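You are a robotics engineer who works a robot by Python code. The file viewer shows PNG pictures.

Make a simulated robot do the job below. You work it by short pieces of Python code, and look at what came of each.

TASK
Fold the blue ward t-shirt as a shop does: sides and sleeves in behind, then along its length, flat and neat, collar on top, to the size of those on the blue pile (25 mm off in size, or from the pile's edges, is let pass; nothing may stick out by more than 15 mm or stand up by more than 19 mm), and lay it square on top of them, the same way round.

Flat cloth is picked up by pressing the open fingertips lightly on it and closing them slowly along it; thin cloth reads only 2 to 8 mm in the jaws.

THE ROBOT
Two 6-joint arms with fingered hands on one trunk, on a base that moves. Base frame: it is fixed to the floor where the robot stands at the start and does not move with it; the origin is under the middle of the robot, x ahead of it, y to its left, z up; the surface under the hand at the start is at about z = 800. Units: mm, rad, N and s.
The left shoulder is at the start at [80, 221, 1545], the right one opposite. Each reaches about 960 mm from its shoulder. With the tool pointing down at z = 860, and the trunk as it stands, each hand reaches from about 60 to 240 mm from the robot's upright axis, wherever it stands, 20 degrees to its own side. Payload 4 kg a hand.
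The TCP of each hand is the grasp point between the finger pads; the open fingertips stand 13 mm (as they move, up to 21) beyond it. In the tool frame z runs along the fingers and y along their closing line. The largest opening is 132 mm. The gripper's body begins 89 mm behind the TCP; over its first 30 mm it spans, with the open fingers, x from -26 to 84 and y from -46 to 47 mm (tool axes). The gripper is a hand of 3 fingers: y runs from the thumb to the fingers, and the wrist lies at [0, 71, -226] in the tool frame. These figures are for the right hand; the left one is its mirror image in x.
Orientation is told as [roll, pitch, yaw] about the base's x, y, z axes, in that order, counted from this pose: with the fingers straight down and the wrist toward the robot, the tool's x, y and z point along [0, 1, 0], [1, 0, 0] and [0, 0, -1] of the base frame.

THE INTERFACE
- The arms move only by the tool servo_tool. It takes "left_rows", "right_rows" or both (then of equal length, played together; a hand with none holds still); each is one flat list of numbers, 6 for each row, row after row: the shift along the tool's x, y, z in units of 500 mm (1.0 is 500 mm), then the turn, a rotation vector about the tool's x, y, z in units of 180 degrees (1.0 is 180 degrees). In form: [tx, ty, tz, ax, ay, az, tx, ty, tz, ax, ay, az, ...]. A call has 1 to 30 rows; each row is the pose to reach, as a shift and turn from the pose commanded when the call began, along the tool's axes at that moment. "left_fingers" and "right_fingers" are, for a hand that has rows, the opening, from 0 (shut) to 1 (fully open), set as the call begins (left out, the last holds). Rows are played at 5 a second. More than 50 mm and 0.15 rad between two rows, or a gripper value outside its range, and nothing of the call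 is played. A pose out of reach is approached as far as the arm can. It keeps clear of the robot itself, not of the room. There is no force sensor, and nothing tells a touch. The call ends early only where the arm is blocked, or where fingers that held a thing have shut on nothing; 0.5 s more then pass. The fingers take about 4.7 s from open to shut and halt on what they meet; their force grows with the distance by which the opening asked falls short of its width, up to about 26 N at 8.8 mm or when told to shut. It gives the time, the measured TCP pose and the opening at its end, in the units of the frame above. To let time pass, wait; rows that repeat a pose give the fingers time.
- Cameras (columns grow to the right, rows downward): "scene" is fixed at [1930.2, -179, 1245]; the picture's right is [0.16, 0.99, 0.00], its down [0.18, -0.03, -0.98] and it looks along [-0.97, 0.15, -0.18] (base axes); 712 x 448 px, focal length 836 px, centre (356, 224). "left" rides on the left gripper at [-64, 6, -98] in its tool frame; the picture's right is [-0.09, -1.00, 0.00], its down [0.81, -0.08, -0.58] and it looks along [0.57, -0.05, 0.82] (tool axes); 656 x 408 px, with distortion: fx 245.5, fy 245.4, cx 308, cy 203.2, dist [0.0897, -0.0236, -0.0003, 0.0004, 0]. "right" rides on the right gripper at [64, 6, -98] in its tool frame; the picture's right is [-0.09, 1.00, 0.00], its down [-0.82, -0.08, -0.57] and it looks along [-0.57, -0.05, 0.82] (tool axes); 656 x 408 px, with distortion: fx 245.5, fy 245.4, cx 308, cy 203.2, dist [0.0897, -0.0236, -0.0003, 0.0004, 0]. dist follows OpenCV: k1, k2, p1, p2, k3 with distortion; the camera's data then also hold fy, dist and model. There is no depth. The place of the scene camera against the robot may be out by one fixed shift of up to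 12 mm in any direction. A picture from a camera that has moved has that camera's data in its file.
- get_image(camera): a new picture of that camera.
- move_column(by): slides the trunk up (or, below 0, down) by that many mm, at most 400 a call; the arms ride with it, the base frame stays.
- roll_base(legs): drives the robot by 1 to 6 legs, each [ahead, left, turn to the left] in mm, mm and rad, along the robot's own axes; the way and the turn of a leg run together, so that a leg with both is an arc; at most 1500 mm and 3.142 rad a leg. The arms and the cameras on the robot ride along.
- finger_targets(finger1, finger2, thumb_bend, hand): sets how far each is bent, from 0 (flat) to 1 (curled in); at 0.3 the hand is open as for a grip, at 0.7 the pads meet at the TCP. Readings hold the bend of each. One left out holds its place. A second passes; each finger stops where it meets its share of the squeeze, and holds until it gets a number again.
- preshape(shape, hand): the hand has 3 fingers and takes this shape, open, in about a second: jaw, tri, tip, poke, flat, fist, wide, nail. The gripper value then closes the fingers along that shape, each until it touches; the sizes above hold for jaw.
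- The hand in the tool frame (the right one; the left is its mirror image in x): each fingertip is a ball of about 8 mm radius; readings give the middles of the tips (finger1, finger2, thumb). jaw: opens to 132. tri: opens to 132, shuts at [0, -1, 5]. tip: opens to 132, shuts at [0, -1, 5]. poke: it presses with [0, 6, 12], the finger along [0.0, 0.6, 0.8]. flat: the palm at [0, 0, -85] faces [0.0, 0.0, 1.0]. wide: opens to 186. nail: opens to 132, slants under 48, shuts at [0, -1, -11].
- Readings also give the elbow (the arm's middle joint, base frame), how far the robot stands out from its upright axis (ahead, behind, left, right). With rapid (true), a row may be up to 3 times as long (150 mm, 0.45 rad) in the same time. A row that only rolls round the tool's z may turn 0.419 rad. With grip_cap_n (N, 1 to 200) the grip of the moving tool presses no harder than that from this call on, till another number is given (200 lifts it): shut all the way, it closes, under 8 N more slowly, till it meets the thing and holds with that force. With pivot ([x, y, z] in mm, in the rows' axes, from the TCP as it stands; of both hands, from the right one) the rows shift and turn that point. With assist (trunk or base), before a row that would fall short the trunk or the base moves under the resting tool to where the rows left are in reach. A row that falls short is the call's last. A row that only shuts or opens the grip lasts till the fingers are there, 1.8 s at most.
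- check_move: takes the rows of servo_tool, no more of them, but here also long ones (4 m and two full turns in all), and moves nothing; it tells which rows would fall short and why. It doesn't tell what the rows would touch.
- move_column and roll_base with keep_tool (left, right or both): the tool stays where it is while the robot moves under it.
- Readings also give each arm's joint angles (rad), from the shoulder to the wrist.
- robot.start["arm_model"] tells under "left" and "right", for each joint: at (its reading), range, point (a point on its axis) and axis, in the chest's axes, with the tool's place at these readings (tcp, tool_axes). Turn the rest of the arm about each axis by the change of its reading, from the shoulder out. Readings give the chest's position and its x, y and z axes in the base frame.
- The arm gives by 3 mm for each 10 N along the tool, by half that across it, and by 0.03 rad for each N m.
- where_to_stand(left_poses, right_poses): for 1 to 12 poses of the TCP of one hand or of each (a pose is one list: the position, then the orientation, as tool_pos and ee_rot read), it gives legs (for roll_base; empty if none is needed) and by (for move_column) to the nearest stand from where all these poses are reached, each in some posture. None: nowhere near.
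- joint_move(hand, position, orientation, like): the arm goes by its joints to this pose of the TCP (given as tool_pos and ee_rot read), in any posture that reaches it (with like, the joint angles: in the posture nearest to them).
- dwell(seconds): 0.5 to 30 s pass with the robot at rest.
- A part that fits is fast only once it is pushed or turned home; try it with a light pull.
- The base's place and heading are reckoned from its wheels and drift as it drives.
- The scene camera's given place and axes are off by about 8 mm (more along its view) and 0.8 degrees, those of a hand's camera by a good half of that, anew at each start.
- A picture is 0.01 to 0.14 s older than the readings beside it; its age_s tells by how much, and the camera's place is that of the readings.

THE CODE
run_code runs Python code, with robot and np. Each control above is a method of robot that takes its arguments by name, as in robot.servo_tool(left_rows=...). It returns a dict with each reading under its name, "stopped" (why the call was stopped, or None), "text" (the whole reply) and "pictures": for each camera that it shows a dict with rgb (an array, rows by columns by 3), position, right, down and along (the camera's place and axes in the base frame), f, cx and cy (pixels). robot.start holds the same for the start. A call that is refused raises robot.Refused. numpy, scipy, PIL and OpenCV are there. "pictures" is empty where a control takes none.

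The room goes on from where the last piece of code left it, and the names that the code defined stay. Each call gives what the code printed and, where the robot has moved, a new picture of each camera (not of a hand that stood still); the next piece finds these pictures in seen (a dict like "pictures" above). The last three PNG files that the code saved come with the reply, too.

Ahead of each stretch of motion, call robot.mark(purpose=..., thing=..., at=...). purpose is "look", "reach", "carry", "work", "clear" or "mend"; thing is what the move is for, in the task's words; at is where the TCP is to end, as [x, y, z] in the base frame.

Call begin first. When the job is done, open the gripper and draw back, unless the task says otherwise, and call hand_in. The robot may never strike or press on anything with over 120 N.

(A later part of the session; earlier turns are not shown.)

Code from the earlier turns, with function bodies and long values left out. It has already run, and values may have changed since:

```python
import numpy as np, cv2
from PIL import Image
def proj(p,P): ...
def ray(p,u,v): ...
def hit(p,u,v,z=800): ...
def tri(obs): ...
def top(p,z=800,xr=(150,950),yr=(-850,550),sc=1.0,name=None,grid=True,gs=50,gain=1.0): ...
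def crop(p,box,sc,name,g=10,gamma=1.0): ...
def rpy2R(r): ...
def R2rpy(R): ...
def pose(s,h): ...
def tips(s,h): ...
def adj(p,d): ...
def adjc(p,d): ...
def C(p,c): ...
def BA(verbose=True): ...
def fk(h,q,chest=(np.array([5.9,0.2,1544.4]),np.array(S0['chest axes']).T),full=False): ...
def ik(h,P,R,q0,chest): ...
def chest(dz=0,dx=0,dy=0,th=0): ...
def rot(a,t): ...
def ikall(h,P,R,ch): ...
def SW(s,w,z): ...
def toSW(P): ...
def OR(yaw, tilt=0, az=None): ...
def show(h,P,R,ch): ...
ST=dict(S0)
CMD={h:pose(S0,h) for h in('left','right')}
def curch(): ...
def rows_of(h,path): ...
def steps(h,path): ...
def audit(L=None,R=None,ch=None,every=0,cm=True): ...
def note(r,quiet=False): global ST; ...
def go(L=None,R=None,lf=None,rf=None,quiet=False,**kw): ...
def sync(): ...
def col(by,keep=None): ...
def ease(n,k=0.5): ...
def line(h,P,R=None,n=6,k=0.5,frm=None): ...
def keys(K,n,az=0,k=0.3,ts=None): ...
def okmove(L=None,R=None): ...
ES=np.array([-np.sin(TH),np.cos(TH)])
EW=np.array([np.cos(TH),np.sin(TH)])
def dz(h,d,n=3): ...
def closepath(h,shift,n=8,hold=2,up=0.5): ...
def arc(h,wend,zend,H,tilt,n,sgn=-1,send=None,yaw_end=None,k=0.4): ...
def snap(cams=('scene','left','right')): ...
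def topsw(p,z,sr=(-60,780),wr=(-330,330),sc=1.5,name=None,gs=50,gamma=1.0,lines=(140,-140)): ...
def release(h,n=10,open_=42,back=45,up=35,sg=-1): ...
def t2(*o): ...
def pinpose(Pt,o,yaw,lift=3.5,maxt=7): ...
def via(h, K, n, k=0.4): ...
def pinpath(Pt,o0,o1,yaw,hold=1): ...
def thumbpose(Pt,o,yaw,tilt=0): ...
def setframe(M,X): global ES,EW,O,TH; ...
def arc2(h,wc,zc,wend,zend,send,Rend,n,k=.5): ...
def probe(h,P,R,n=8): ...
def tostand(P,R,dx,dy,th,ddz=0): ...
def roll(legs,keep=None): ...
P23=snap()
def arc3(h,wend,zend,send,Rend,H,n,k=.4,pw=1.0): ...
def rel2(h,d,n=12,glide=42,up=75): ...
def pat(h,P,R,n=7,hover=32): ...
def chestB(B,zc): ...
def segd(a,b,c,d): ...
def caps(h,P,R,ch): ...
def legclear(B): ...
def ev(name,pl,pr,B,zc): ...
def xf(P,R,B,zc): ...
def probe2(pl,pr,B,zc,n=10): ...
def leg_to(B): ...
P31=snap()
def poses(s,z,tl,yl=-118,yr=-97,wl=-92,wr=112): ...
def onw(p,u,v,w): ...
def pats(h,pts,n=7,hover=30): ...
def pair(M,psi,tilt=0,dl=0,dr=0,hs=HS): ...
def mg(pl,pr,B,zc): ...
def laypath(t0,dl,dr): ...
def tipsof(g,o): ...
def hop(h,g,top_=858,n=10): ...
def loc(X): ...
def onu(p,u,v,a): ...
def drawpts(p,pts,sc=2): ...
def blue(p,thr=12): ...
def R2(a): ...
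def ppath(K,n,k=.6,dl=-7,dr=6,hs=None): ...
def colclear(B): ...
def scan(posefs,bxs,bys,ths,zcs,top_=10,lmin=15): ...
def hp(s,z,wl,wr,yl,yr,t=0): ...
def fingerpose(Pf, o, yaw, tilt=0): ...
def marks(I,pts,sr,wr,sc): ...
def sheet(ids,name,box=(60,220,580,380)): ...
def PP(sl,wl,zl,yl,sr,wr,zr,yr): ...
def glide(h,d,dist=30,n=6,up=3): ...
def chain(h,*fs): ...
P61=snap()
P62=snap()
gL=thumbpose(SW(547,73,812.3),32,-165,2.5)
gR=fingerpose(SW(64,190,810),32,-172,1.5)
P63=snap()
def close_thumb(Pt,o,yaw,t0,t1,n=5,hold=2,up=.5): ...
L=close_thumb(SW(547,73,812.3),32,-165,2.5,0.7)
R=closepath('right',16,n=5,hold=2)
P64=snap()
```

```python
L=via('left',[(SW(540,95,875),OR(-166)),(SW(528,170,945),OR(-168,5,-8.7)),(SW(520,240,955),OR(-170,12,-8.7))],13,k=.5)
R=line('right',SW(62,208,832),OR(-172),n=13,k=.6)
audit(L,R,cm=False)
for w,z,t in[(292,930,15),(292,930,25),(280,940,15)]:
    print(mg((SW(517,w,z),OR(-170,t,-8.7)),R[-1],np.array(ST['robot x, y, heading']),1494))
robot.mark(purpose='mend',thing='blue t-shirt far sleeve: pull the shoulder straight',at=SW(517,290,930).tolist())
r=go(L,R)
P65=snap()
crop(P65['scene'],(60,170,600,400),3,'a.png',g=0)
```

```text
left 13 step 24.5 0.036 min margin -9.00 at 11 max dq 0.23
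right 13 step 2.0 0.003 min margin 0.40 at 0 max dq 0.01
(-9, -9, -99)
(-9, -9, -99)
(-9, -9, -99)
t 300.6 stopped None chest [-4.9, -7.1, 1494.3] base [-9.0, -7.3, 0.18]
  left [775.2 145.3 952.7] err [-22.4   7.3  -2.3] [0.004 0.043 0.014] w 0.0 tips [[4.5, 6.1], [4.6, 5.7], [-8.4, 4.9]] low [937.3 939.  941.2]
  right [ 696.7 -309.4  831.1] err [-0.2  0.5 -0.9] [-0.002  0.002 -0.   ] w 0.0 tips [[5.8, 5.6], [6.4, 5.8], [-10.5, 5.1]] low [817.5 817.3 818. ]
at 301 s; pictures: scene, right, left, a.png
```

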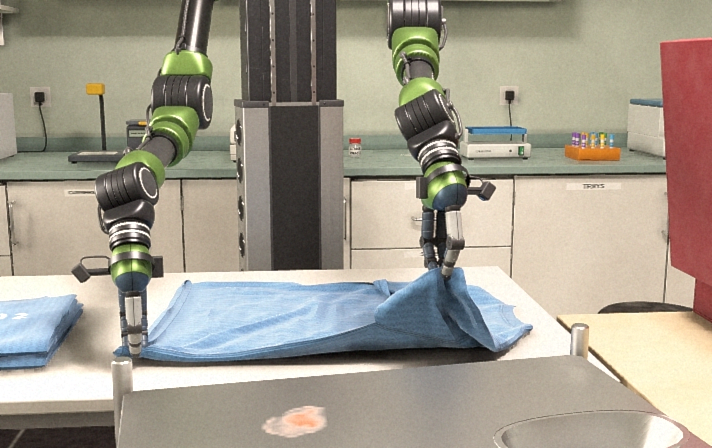

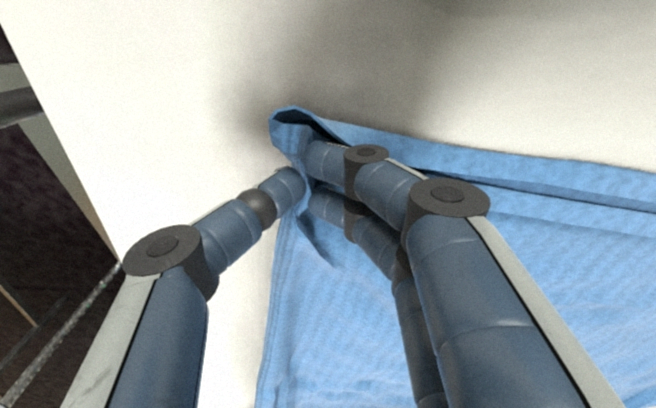

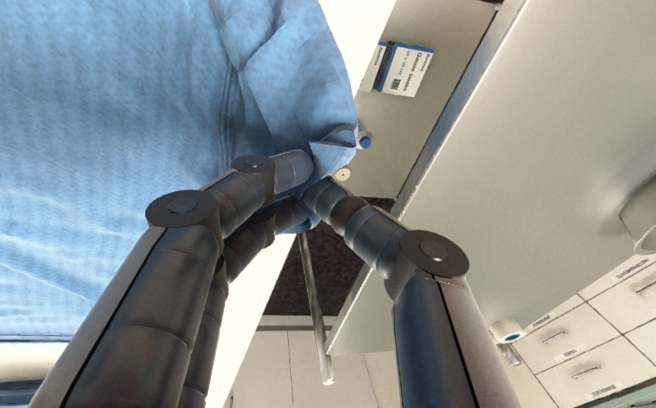

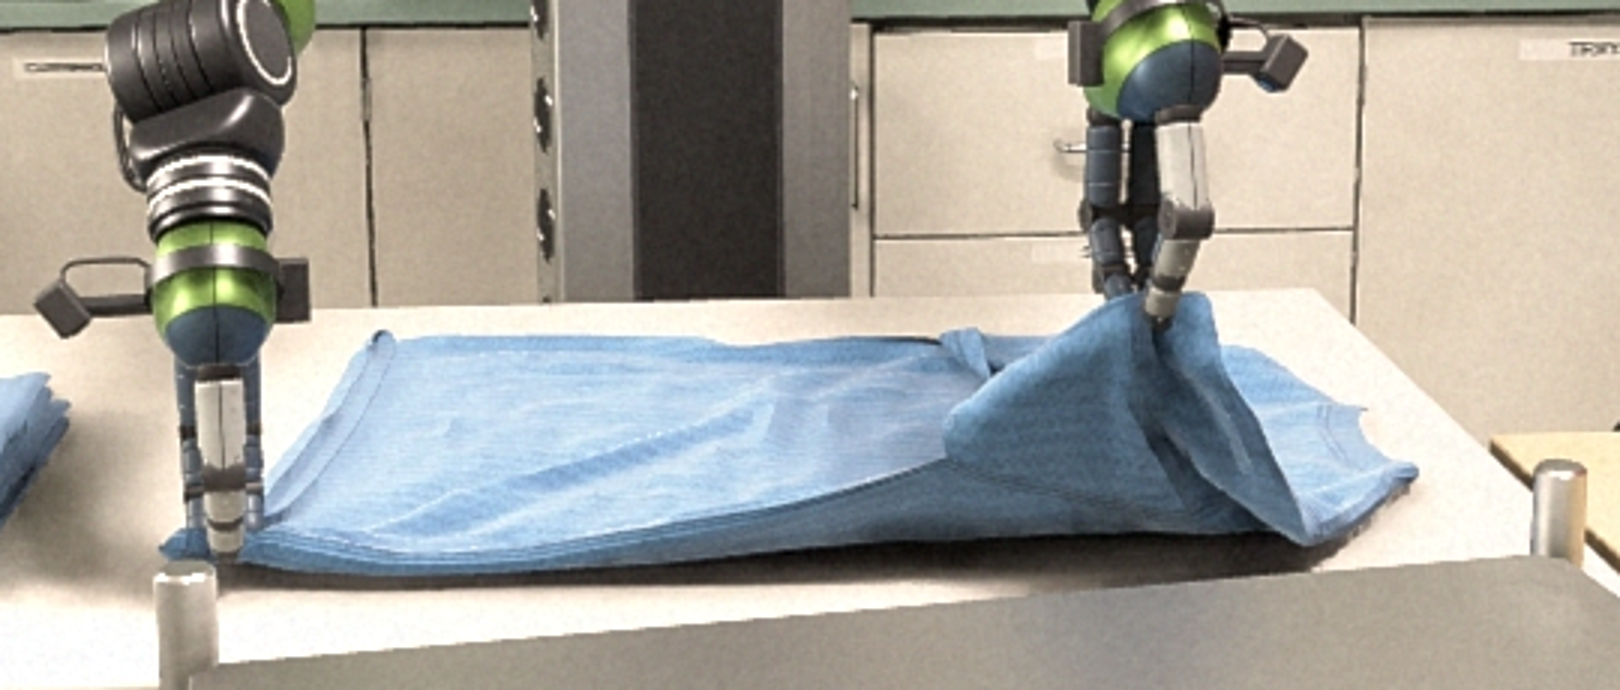

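```python
print(r['text'][:700])
P66=snap()
print(toSW(pose(ST,'left')[0]),pose(ST,'left')[0],CMD['left'][0])
B=np.array(ST['robot x, y, heading'])
Rr=CMD['right']
for zc in (1494,1440,1400,1360):
    print(zc,[(w,z,t,round(mg((SW(515,w,z),OR(-170,t,-8.7)),Rr,B,zc)[0],2)) for w,z,t in[(290,930,15),(270,965,15),(270,965,25),(240,995,10),(200,1020,8),(150,1035,0),(50,1010,0)]])
crop(P66['scene'],(350,240,560,380),7,'a.png',g=10)
topsw(C(P66['left'],'left'),806,sr=(300,720),wr=(-100,300),sc=2.4,name='b.png',gamma=.7,lines=(),gs=50)
```

```text
time: 300.6
left_tool_pos: [775.2, 145.3, 952.7]
left_ee_rot: [0.056, 0.157, -2.948]
left_gripper_width: 0.0
left_shape: jaw
left_bend: [0.71, 0.71, 0.7]
left_fingertips: [[-12.3, 4.5, 6.1], [12.0, 4.6, 5.7], [-0.5, -8.4, 4.9]]
left_joint angles: [-0.314, 1.005, 0.0, 0.195, -0.534, -0.412, -2.389]
left_elbow: [363.0, 179.0, 1326.0]
left hand out of reach, approached as far as the arm can: row 12 (row 12: the arm is stretched; short by 15.0 mm and 0.017 rad)
right_tool_pos: [696.7, -309.4, 831.1]
right_ee_rot: [0.002, -0.002, -3.002]
right_gripper_width: 0.0
right_shape: jaw
right_bend: [0.71, 0.7, 0.7]
right_fingertips: [[12.1, 5.8, 5.6], [-12.4, 6.4, 5.8], [0.1, -10.5, 5.1]]
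right_joint ang
[523.811 216.742] [775.2 145.3 952.7] [797.616 138.023 955.   ]
1494 [(290, 930, 15, -9), (270, 965, 15, -9), (270, 965, 25, -9), (240, 995, 10, -9), (200, 1020, 8, np.float64(0.3)), (150, 1035, 0, np.float64(0.21)), (50, 1010, 0, np.float64(0.18))]
1440 [(290, 930, 15, -9), (270, 965, 15, -9), (270, 965, 25, np.float64(0.55)), (240, 995, 10, np.float64(0.34)), (200, 1020, 8, np.float64(0.25)), (150, 1035, 0, np.float64(0.18)), (50, 1010, 0, np.float64(0.15))]
1400 [(290, 930, 15, -9), (270, 965, 15, np.float64(0.43)), (270, 965, 25, np.float64(0.48)), (240, 995, 10, np.float64(0.29)), (200, 1020, 8, np.float64(0.22)), (150, 1035, 0, np.float64(0.16)), (50, 1010, 0, np.float64(0.13))]
1360 [(290, 930, 15, -9), (270, 965, 15, np.float64(0.35)), (270, 965, 25, np.float64(0.4)), (240, 995, 10, np.float64(0.25)), (200, 1020, 8, np.float64(0.2)), (150, 1035, 0, np.float64(0.14)), (50, 1010, 0, np.float64(0.11))]
at 301 s; pictures: a.png, b.png
```

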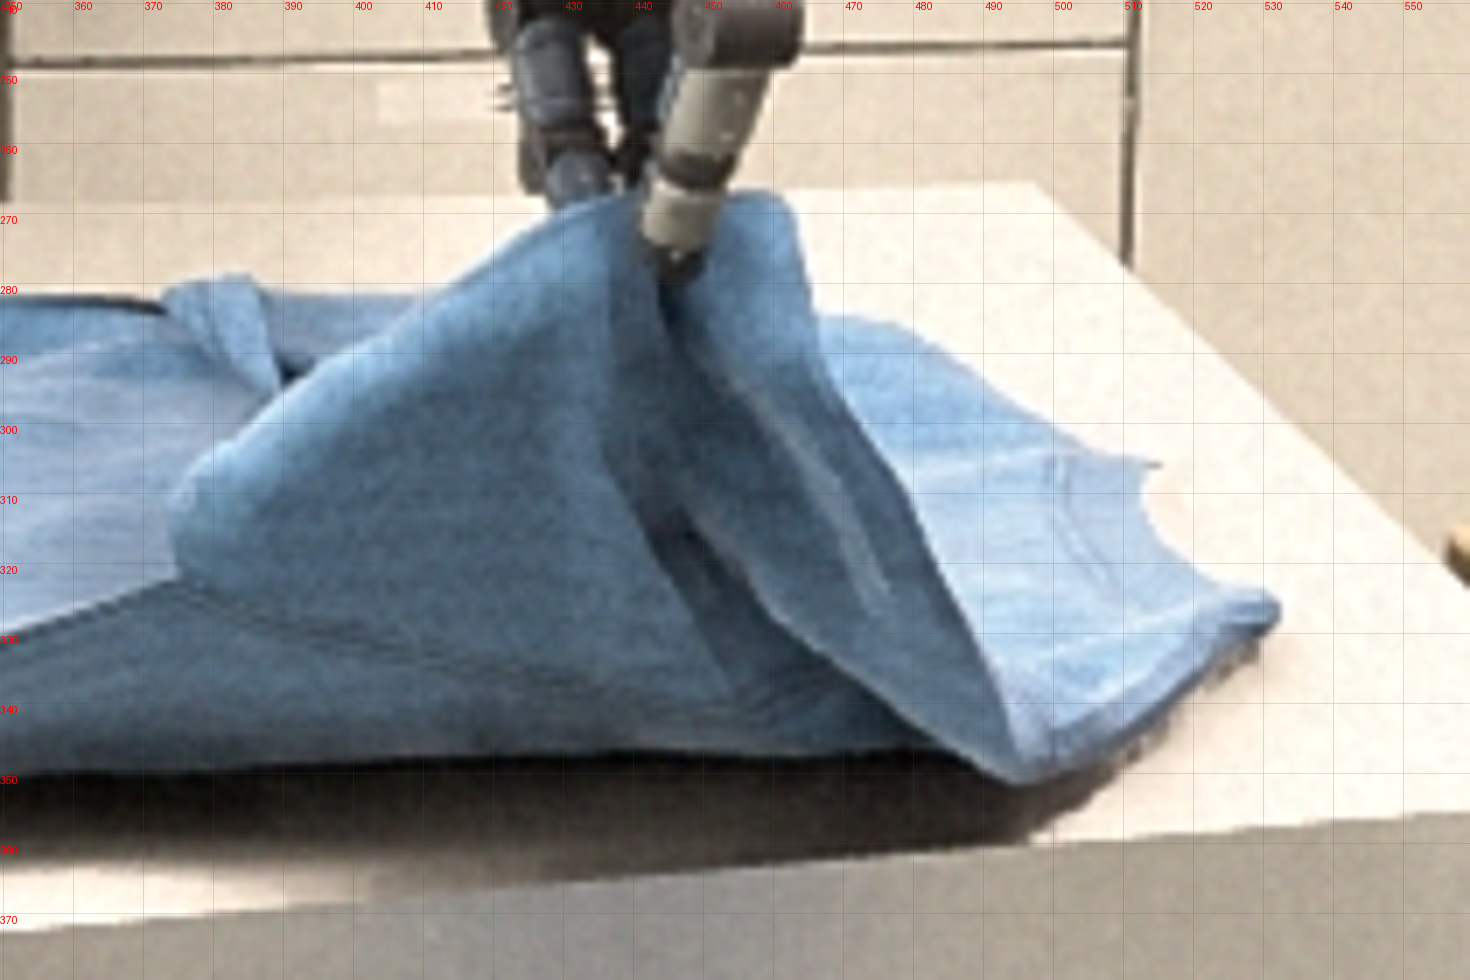

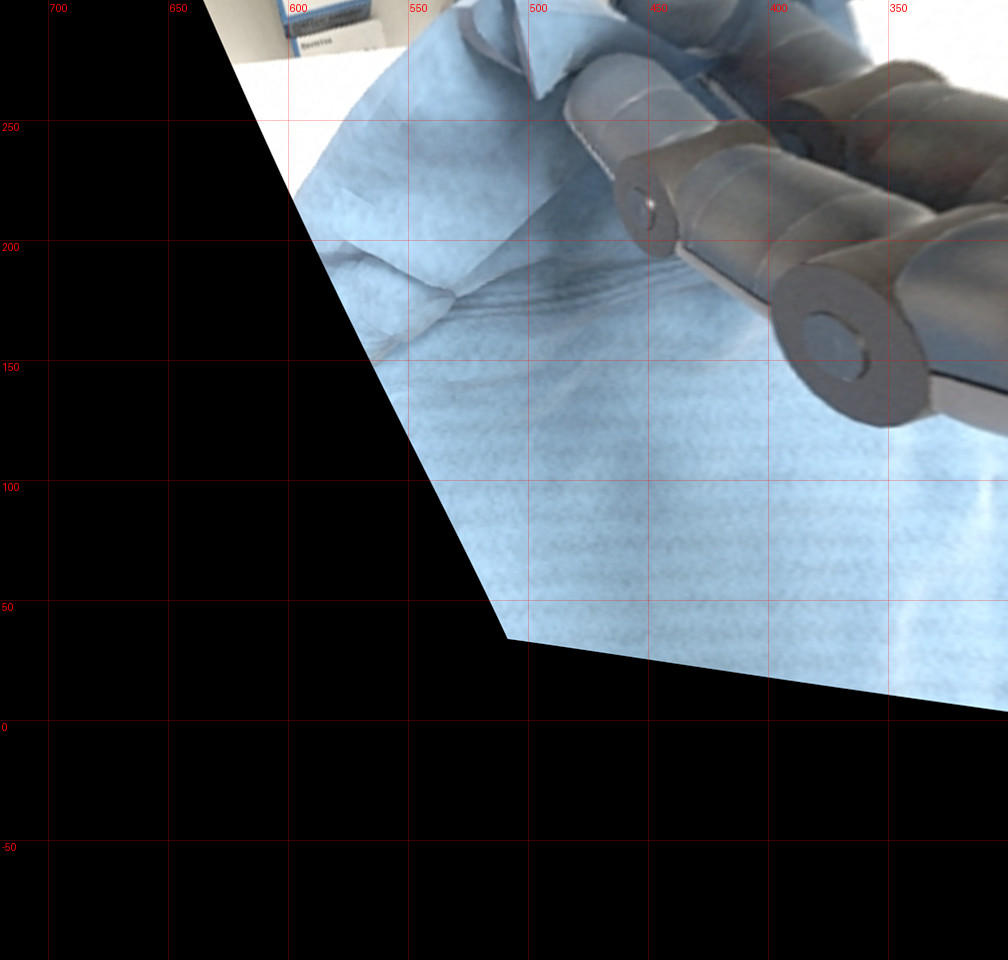

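```python
sync()
K=[(SW(512,188,1012),OR(-170,8,-8.7)),(SW(508,110,1022),OR(-170,2,-8.7)),(SW(506,20,985),OR(-170)),(SW(505,-45,915),OR(-170)),(SW(505,-76,832),OR(-170))]
L=via('left',K,24,k=.45)
R=via('right',[(SW(60,190,872),OR(-172)),(SW(60,155,898),OR(-172)),(SW(60,120,904),OR(-172)),(SW(60,82,890),OR(-172)),(SW(60,56,860),OR(-172)),(SW(60,45,824),OR(-172))],24,k=.45)
audit(L,R,cm=False)
if okmove(L,R):
    robot.mark(purpose='work',thing='blue t-shirt: fold the far side and sleeve in',at=L[-1][0].tolist())
    r=go(L,R)
    P67=snap()
    crop(P67['scene'],(60,170,600,400),3,'a.png',g=0)
    topsw(C(P67['scene'],'scene'),803,sr=(-20,740),wr=(-60,240),sc=2,name='b.png',gamma=.8,lines=())
```

```text
left 24 step 22.8 0.027 min margin 0.20 at 11 max dq 0.15
right 24 step 12.7 0.001 min margin 0.28 at 11 max dq 0.07
t 306.1 stopped None chest [-7.6, -6.9, 1493.9] base [-9.0, -7.3, 0.18]
  left [479.6 171.8 833.4] err [-3.4  0.9  1.4] [ 0.    -0.002 -0.002] w 0.0 tips [[4.5, 6.1], [4.6, 5.7], [-8.4, 4.9]] low [819.3 819.7 820.5]
  right [ 535.2 -286.8  824.3] err [-0.2  0.5  0.3] [-0.002  0.002 -0.   ] w 0.0 tips [[5.8, 5.6], [6.4, 5.8], [-10.5, 5.1]] low [810.7 810.5 811.2]
at 306 s; pictures: scene, right, left, a.png, b.png
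```

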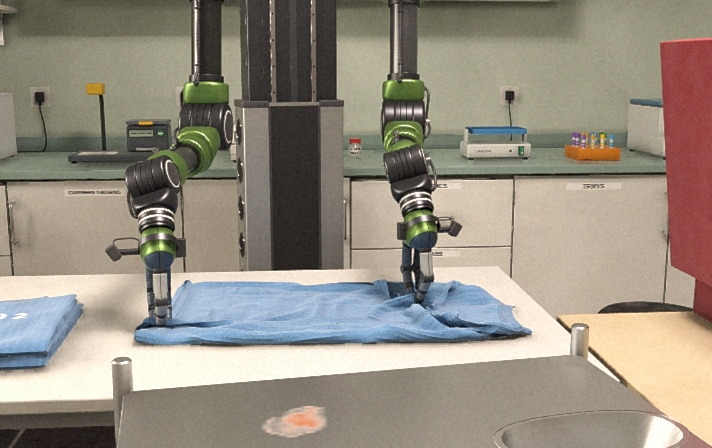

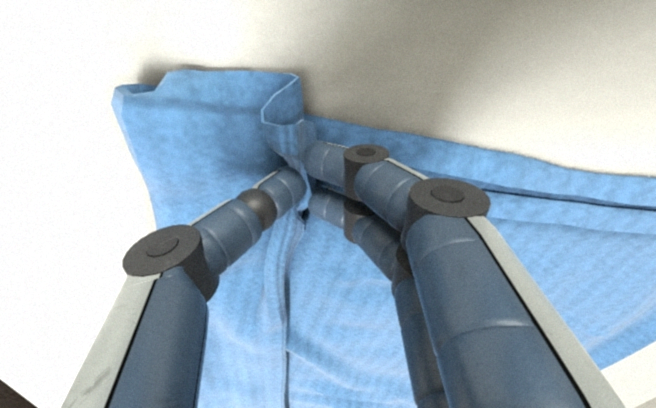

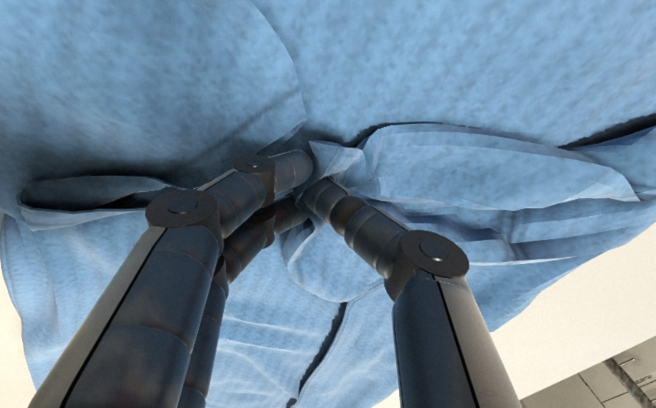

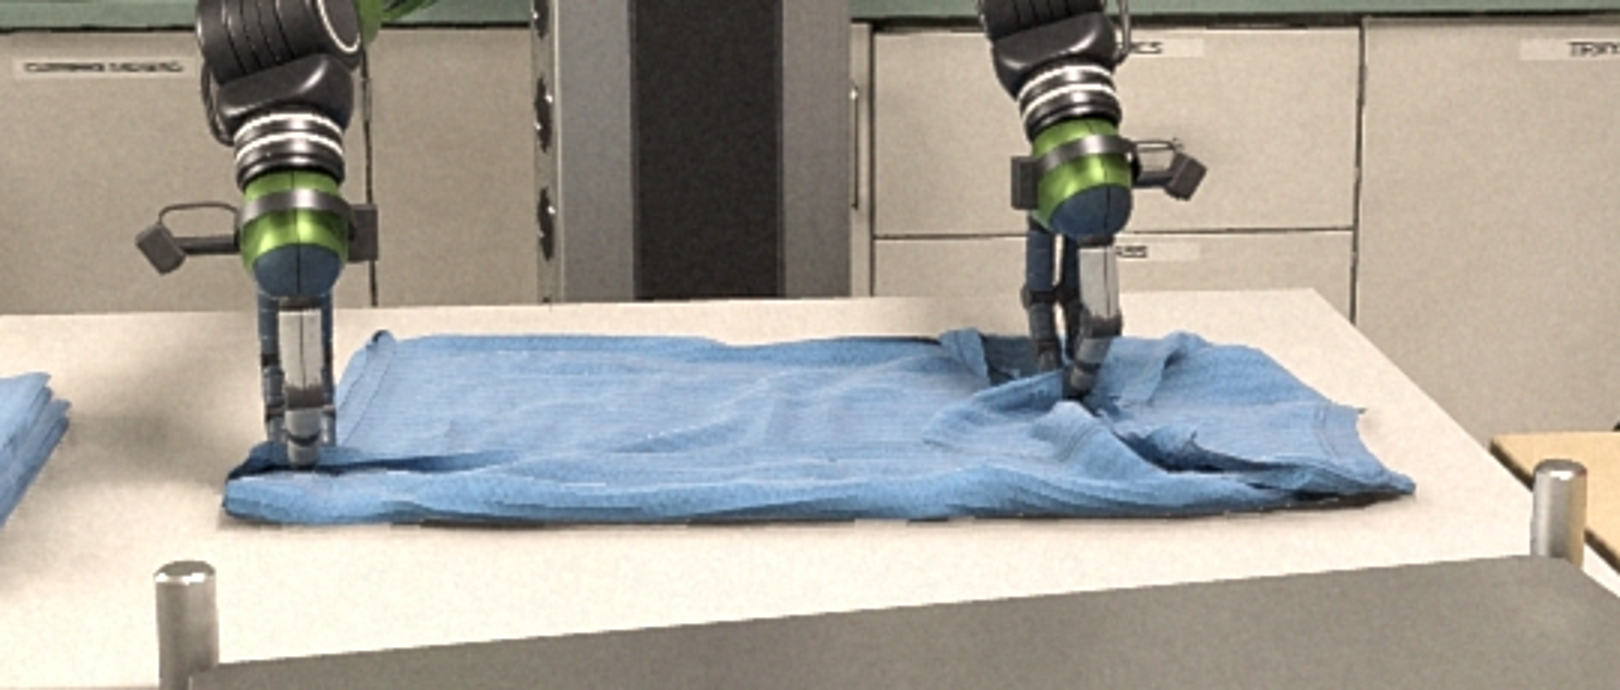

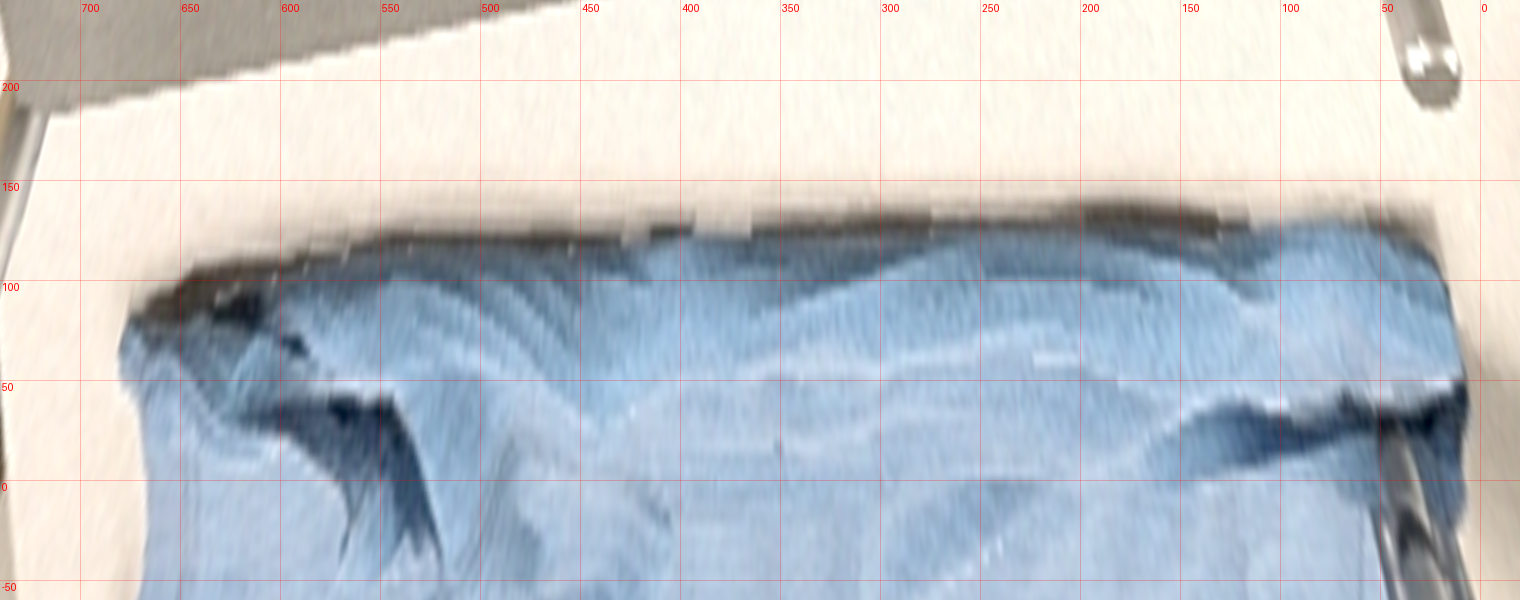

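```python
crop(P67['scene'],(370,270,550,360),8,'a.png',g=10)
topsw(C(P67['left'],'left'),810,sr=(250,680),wr=(-260,200),sc=2.2,name='b.png',gamma=.7,lines=(),gs=50)
topsw(C(P67['right'],'right'),808,sr=(-20,400),wr=(-280,200),sc=2.2,name='c.png',gamma=1.2,lines=(),gs=50)
```

```text
at 306 s; pictures: a.png, b.png, c.png
```

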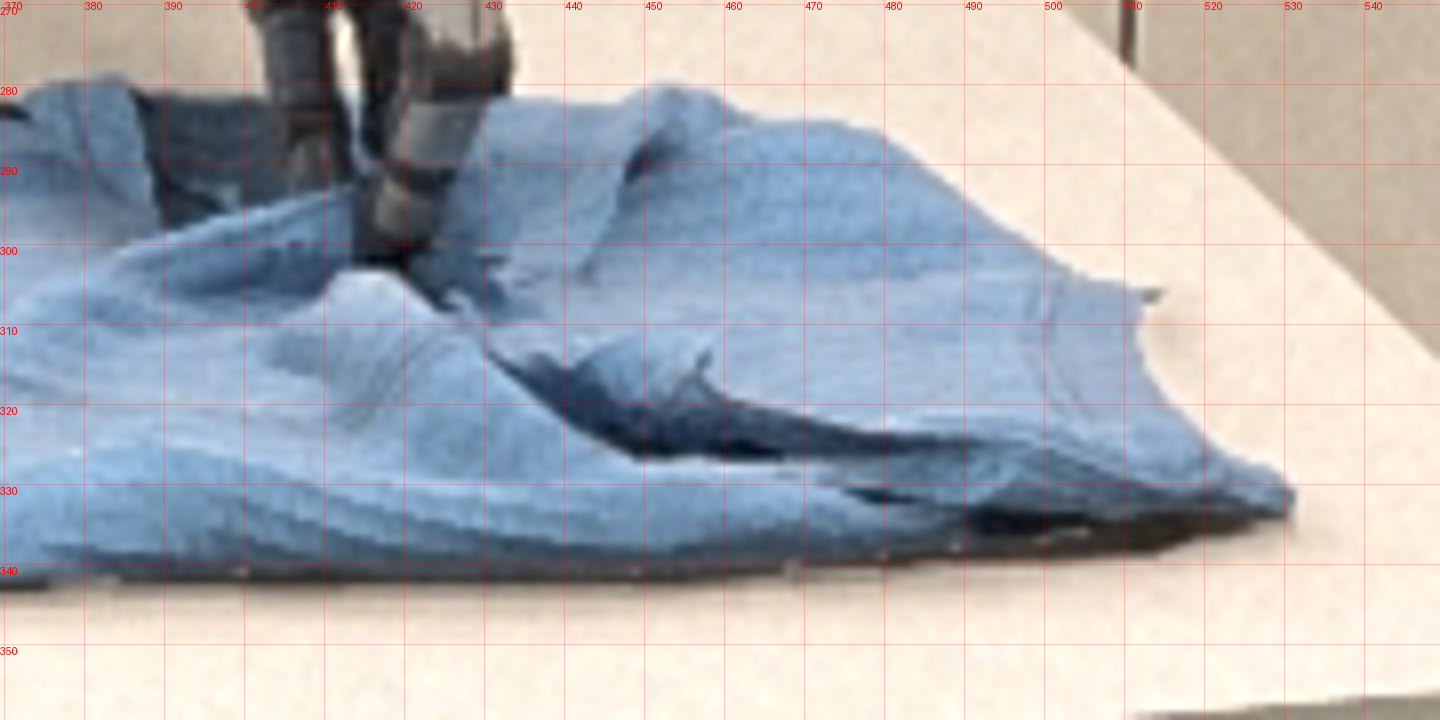

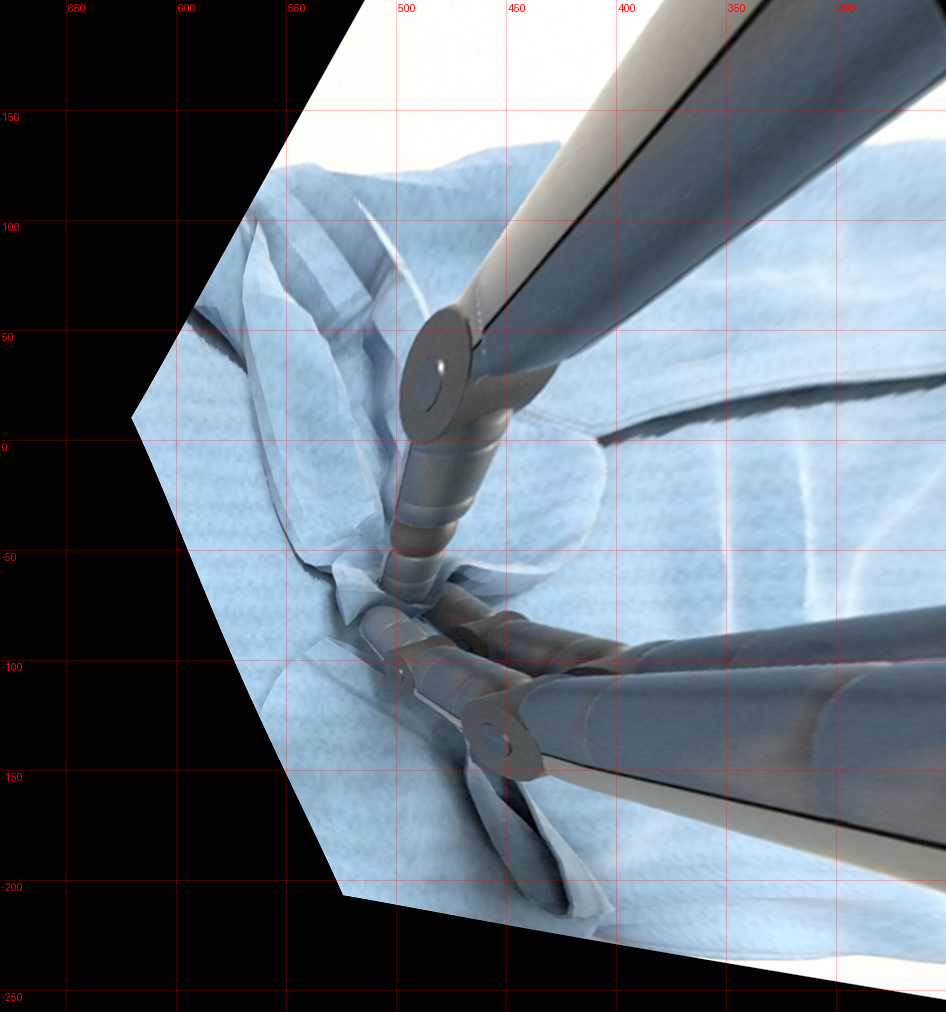

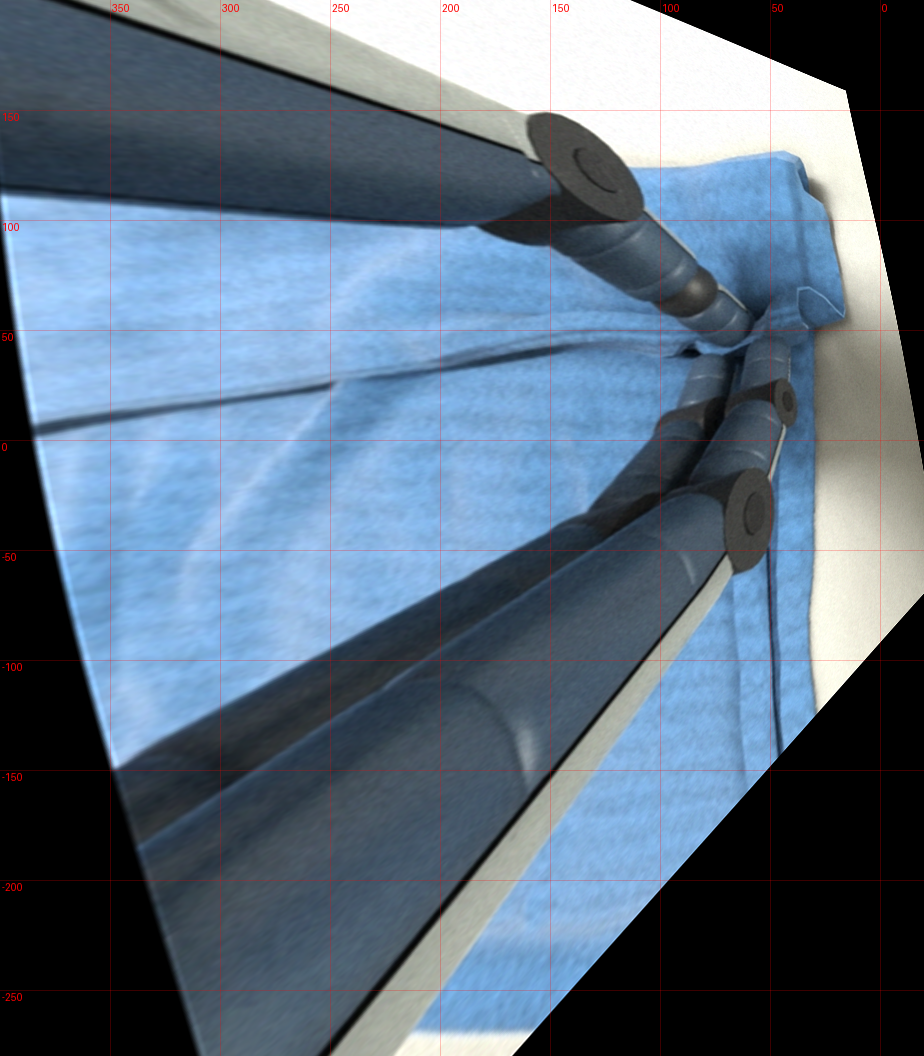

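```python
topsw(C(P23['right'],'right'),804,sr=(-40,760),wr=(-300,250),sc=1.5,name='a.png',gamma=1.2,lines=(),gs=50)
topsw(C(P31['left'],'left'),806,sr=(-40,760),wr=(-300,250),sc=1.5,name='b.png',gamma=.8,lines=(),gs=50)
I=Image.new('RGB',(1500,1200))
for j,i in enumerate((0,23,31,60)):
    I.paste(topsw(C(globals()[f'P{i}']['scene'],'scene'),803,sr=(-40,760),wr=(-330,310),sc=.93,gamma=.9,lines=(),gs=50),((j%2)*750,(j//2)*600))
I.save('c.png')
```

```text
at 306 s; pictures: a.png, b.png, c.png
```

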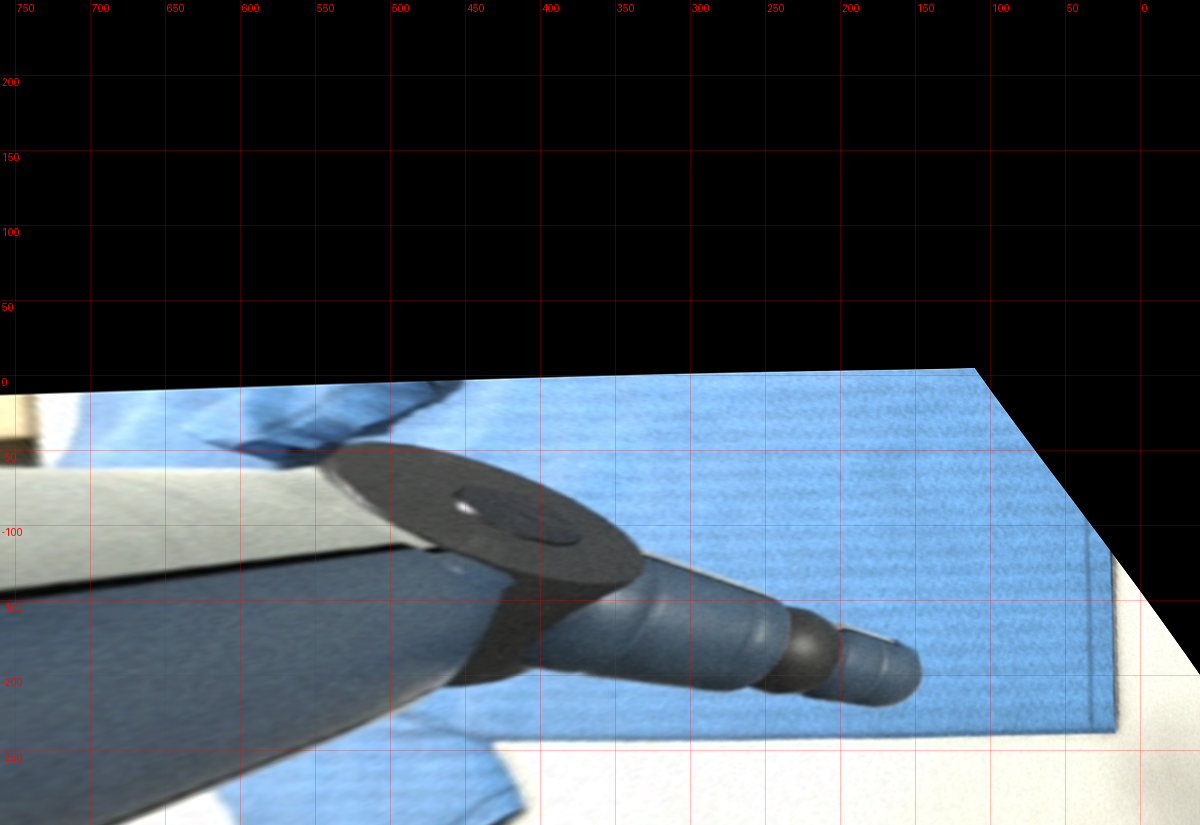

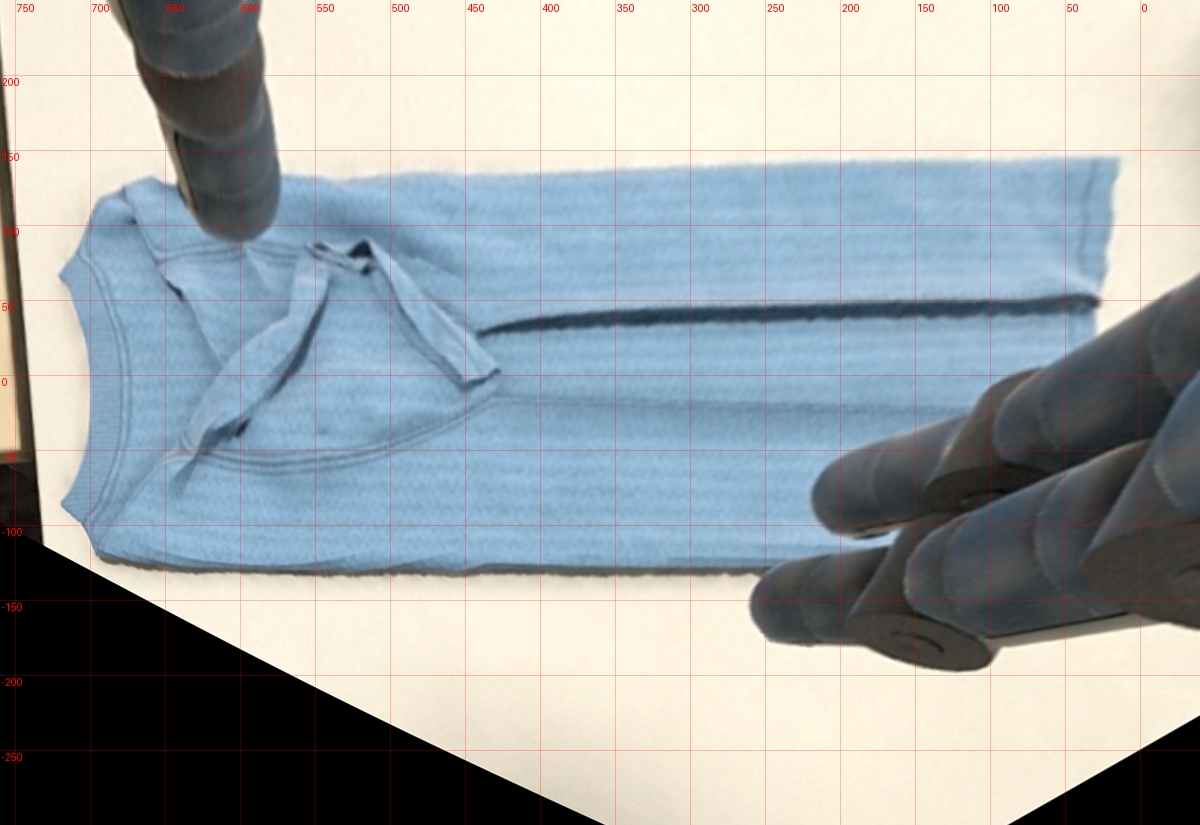

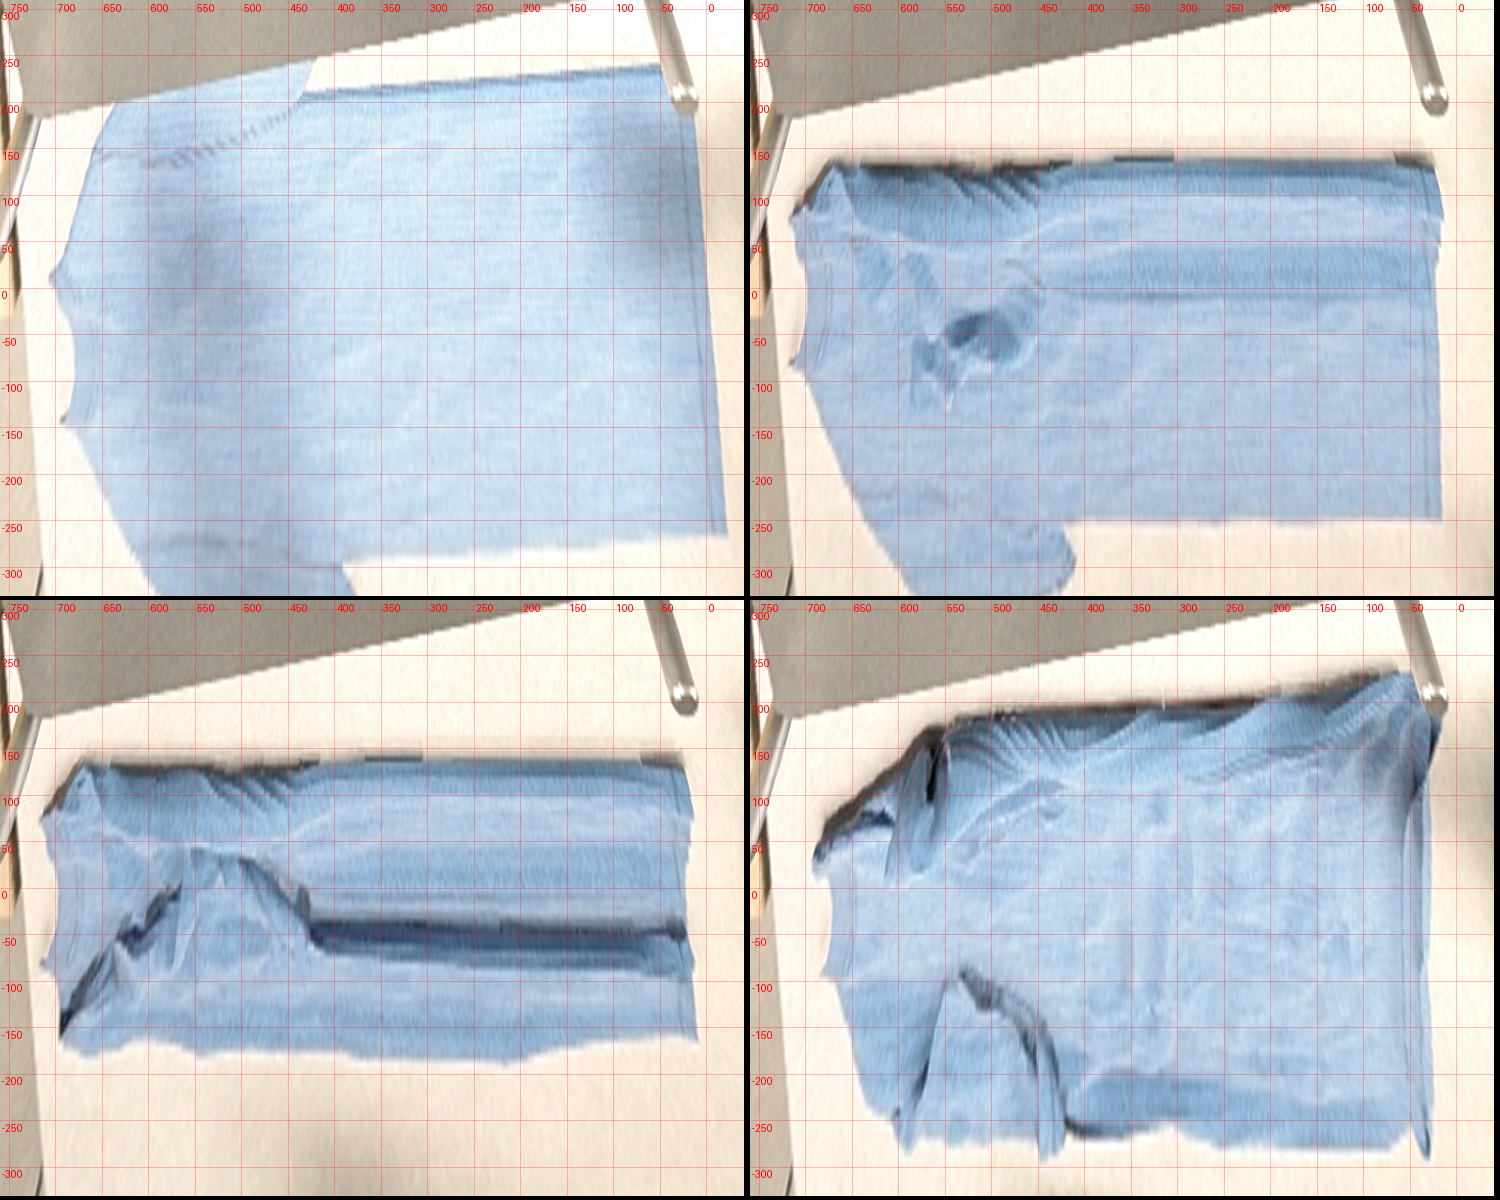

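```python
L=line('left',SW(507,-80,825),n=4);R=line('right',SW(61,35,820),n=4)
r=go(L,R)
# release, then on to the shoulder fin (left) and over the near hem corner (right)
hl=(SW(575,35,905),OR(-115));hr=(SW(62,-225,905),OR(-175))
L=chain('left',lambda:glide('left',-EW+0.15*ES,dist=22,up=6),lambda:via('left',[(CMD['left'][0]+[-2,2,38],CMD['left'][1]),(SW(535,-45,900),OR(-148)),hl],14,k=.5))
R=chain('right',lambda:glide('right',-EW,dist=30,up=2),lambda:via('right',[(SW(61,-15,858),OR(-172)),(SW(61,-110,900),OR(-173)),hr],14,k=.5))
audit(L,R,cm=False)
if okmove(L,R):
    robot.mark(purpose='clear',thing='blue t-shirt far side',at=hl[0].tolist())
    r=go(L,R,lf=24,rf=28)
    P68=snap()
    crop(P68['scene'],(60,170,600,400),3,'a.png',g=0)
    topsw(C(P68['left'],'left'),810,sr=(350,740),wr=(-120,200),sc=3,name='b.png',gamma=.7,lines=(),gs=50)
    topsw(C(P68['right'],'right'),804,sr=(-20,400),wr=(-320,160),sc=2.2,name='c.png',gamma=1.2,lines=(),gs=50)
```

```text
t 307.3 stopped None chest [-7.8, -6.8, 1493.9] base [-9.0, -7.3, 0.18]
  left [476.5 174.9 826.3] err [-2.8  1.4  1.3] [ 0.    -0.002 -0.002] w 0.0 tips [[4.5, 6.1], [3.7, 5.3], [-8.4, 4.9]] low [812.2 813.  813.4]
  right [ 525.5 -284.8  821. ] err [-0.2 -0.   1. ] [-0.002  0.002 -0.   ] w 0.0 tips [[5.8, 5.6], [6.4, 5.8], [-10.5, 5.1]] low [807.4 807.2 807.9]
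left 20 step 21.7 0.099 min margin 0.27 at 7 max dq 0.10
right 20 step 24.3 0.007 min margin 0.30 at 19 max dq 0.07
right hand would fall short: row 13, 14, 15, 16, 17, 18, 19, 20 (row 13: the arm would meet the robot's body; short by 3.0 mm and 0.0 rad; no clear posture reaches the last pose from here; it does with the base 71.0 mm ahead and 71.0 to the left; it does with the tool turned by [-0.262, -0.017, 0.0] rad about the base axes; with assist the robot looks for a place from which the rows are in reach)
left fingertips at the last pose, as now bent (base frame): [[587.0, 224.0, 900.0], [609.0, 215.0, 901.0], [603.0, 231.0, 902.0]]
right fingertips at the last pose, as now bent (base frame): [[264.0, -257.0, 899.0], [262.0, -233.0, 899.0], [279.0, -244.0, 900.0]]
at 308 s; pictures: scene, right, left
```

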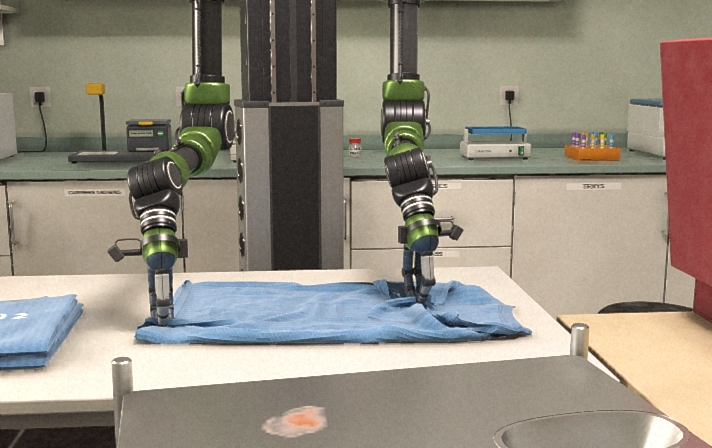

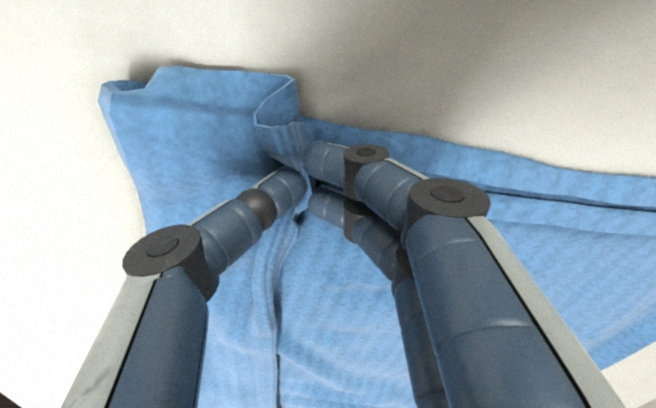

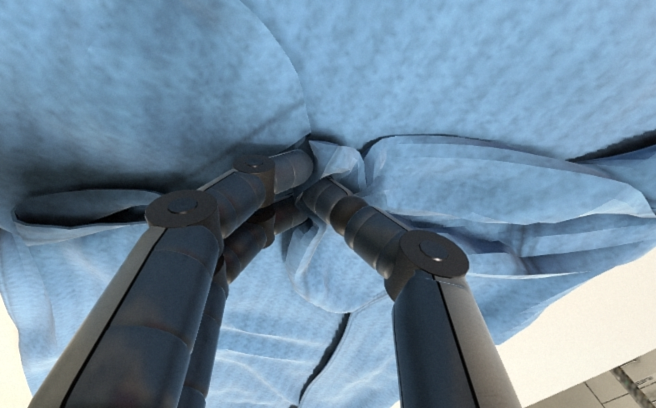

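```python
def chk(B,zc,Ls=None,Rs=None):
    kw={}
    if Ls: kw['left_rows']=rows_of('left',[xf(P,Q,B,zc) for P,Q in Ls])
    if Rs: kw['right_rows']=rows_of('right',[xf(P,Q,B,zc) for P,Q in Rs])
    t=robot.check_move(**kw)['text']
    return [l[:150] for l in t.split('\n') if 'short' in l] or 'ok'
Ln=[(SW(545,-110,900),OR(-136)),(SW(545,-110,818),OR(-136)),(SW(520,-230,920),OR(-140)),(SW(510,-310,930),OR(-145,15,171)),(SW(508,-240,1005),OR(-150,8,171)),(SW(508,-150,1020),OR(-150)),(SW(505,50,825),OR(-160))]
Rn=[(SW(60,-235,880),OR(-172)),(SW(60,-240,815),OR(-172)),(SW(60,-240,825),OR(-172)),(SW(60,-240,835),OR(-172)),(SW(60,-205,890),OR(-172)),(SW(60,-150,905),OR(-172)),(SW(60,-55,820),OR(-172))]
for bx,by,th,zc in [(-110,-10,10,1494),(-110,-10,0,1494),(-150,-10,5,1494),(-130,-20,0,1430),(-100,30,0,1494),(-60,40,0,1494),(-110,30,5,1494)]:
    B=np.array([bx,by,np.radians(th)])
    print(bx,by,th,zc,np.round([mg(a,b,B,zc)[0] for a,b in zip(Ln,Rn)],2),legclear(B),chk(B,zc,Ln,Rn))
```

```text
-110 -10 10 1494 [ 0.79  0.99  0.7   0.46  0.41  0.48 -9.  ] [407. 134.] ['left hand would fall short: row 7 (row 7: the arm is stretched; short by 37.0 mm and 0.017 rad; the last pose is in reach with the trunk moved by -200', "right hand would fall short: row 1, 2, 3, 4, 5 (row 1: the arm would meet the robot's body; short by 44.0 mm and 0.0 rad; another posture of the arm r"]
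-110 -10 0 1494 [ 0.77  0.94  0.61  0.47  0.4   0.46 -9.  ] [383. 133.] ['left hand would fall short: row 7 (row 7: the arm is stretched; short by 4.0 mm and 0.0 rad; the last pose is in reach with the trunk moved by -100.0 ']
-150 -10 5 1494 [ 0.82  0.95  0.71  0.47  0.41  0.47 -9.  ] [403. 160.] ['left hand would fall short: row 7 (row 7: the arm is stretched; short by 53.0 mm and 0.035 rad; the last pose is in reach with the trunk moved by -100']
-130 -20 0 1430 [0.64 0.81 0.5  0.31 0.24 0.36 0.56] [378. 153.] ok
-100 30 0 1494 [ 0.72  0.92  0.61  0.41  0.36  0.48 -9.  ] [421.  96.] ["right hand would fall short: row 1, 2, 3, 4, 5 (row 1: the arm would meet the robot's body; short by 17.0 mm and 0.017 rad; another posture of the arm"]
-60 40 0 1494 [0.68 0.88 0.53 0.38 0.33 0.44 0.73] [425.  62.] ["right hand would fall short: row 1, 2, 3, 4, 5 (row 1: the arm would meet the robot's body; short by 47.0 mm and 0.052 rad; another posture of the arm"]
-110 30 5 1494 [ 0.74  0.95  0.64  0.4   0.36  0.5  -9.  ] [434. 103.] ['left hand would fall short: row 7 (row 7: the arm is stretched; short by 26.0 mm and 0.017 rad; the last pose is in reach with the trunk moved by -150', "right hand would fall short: row 1, 2, 3, 4, 5 (row 1: the arm would meet the robot's body; short by 17.0 mm and 0.017 rad; another posture of the arm"]
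at 310 s; pictures: scene
```

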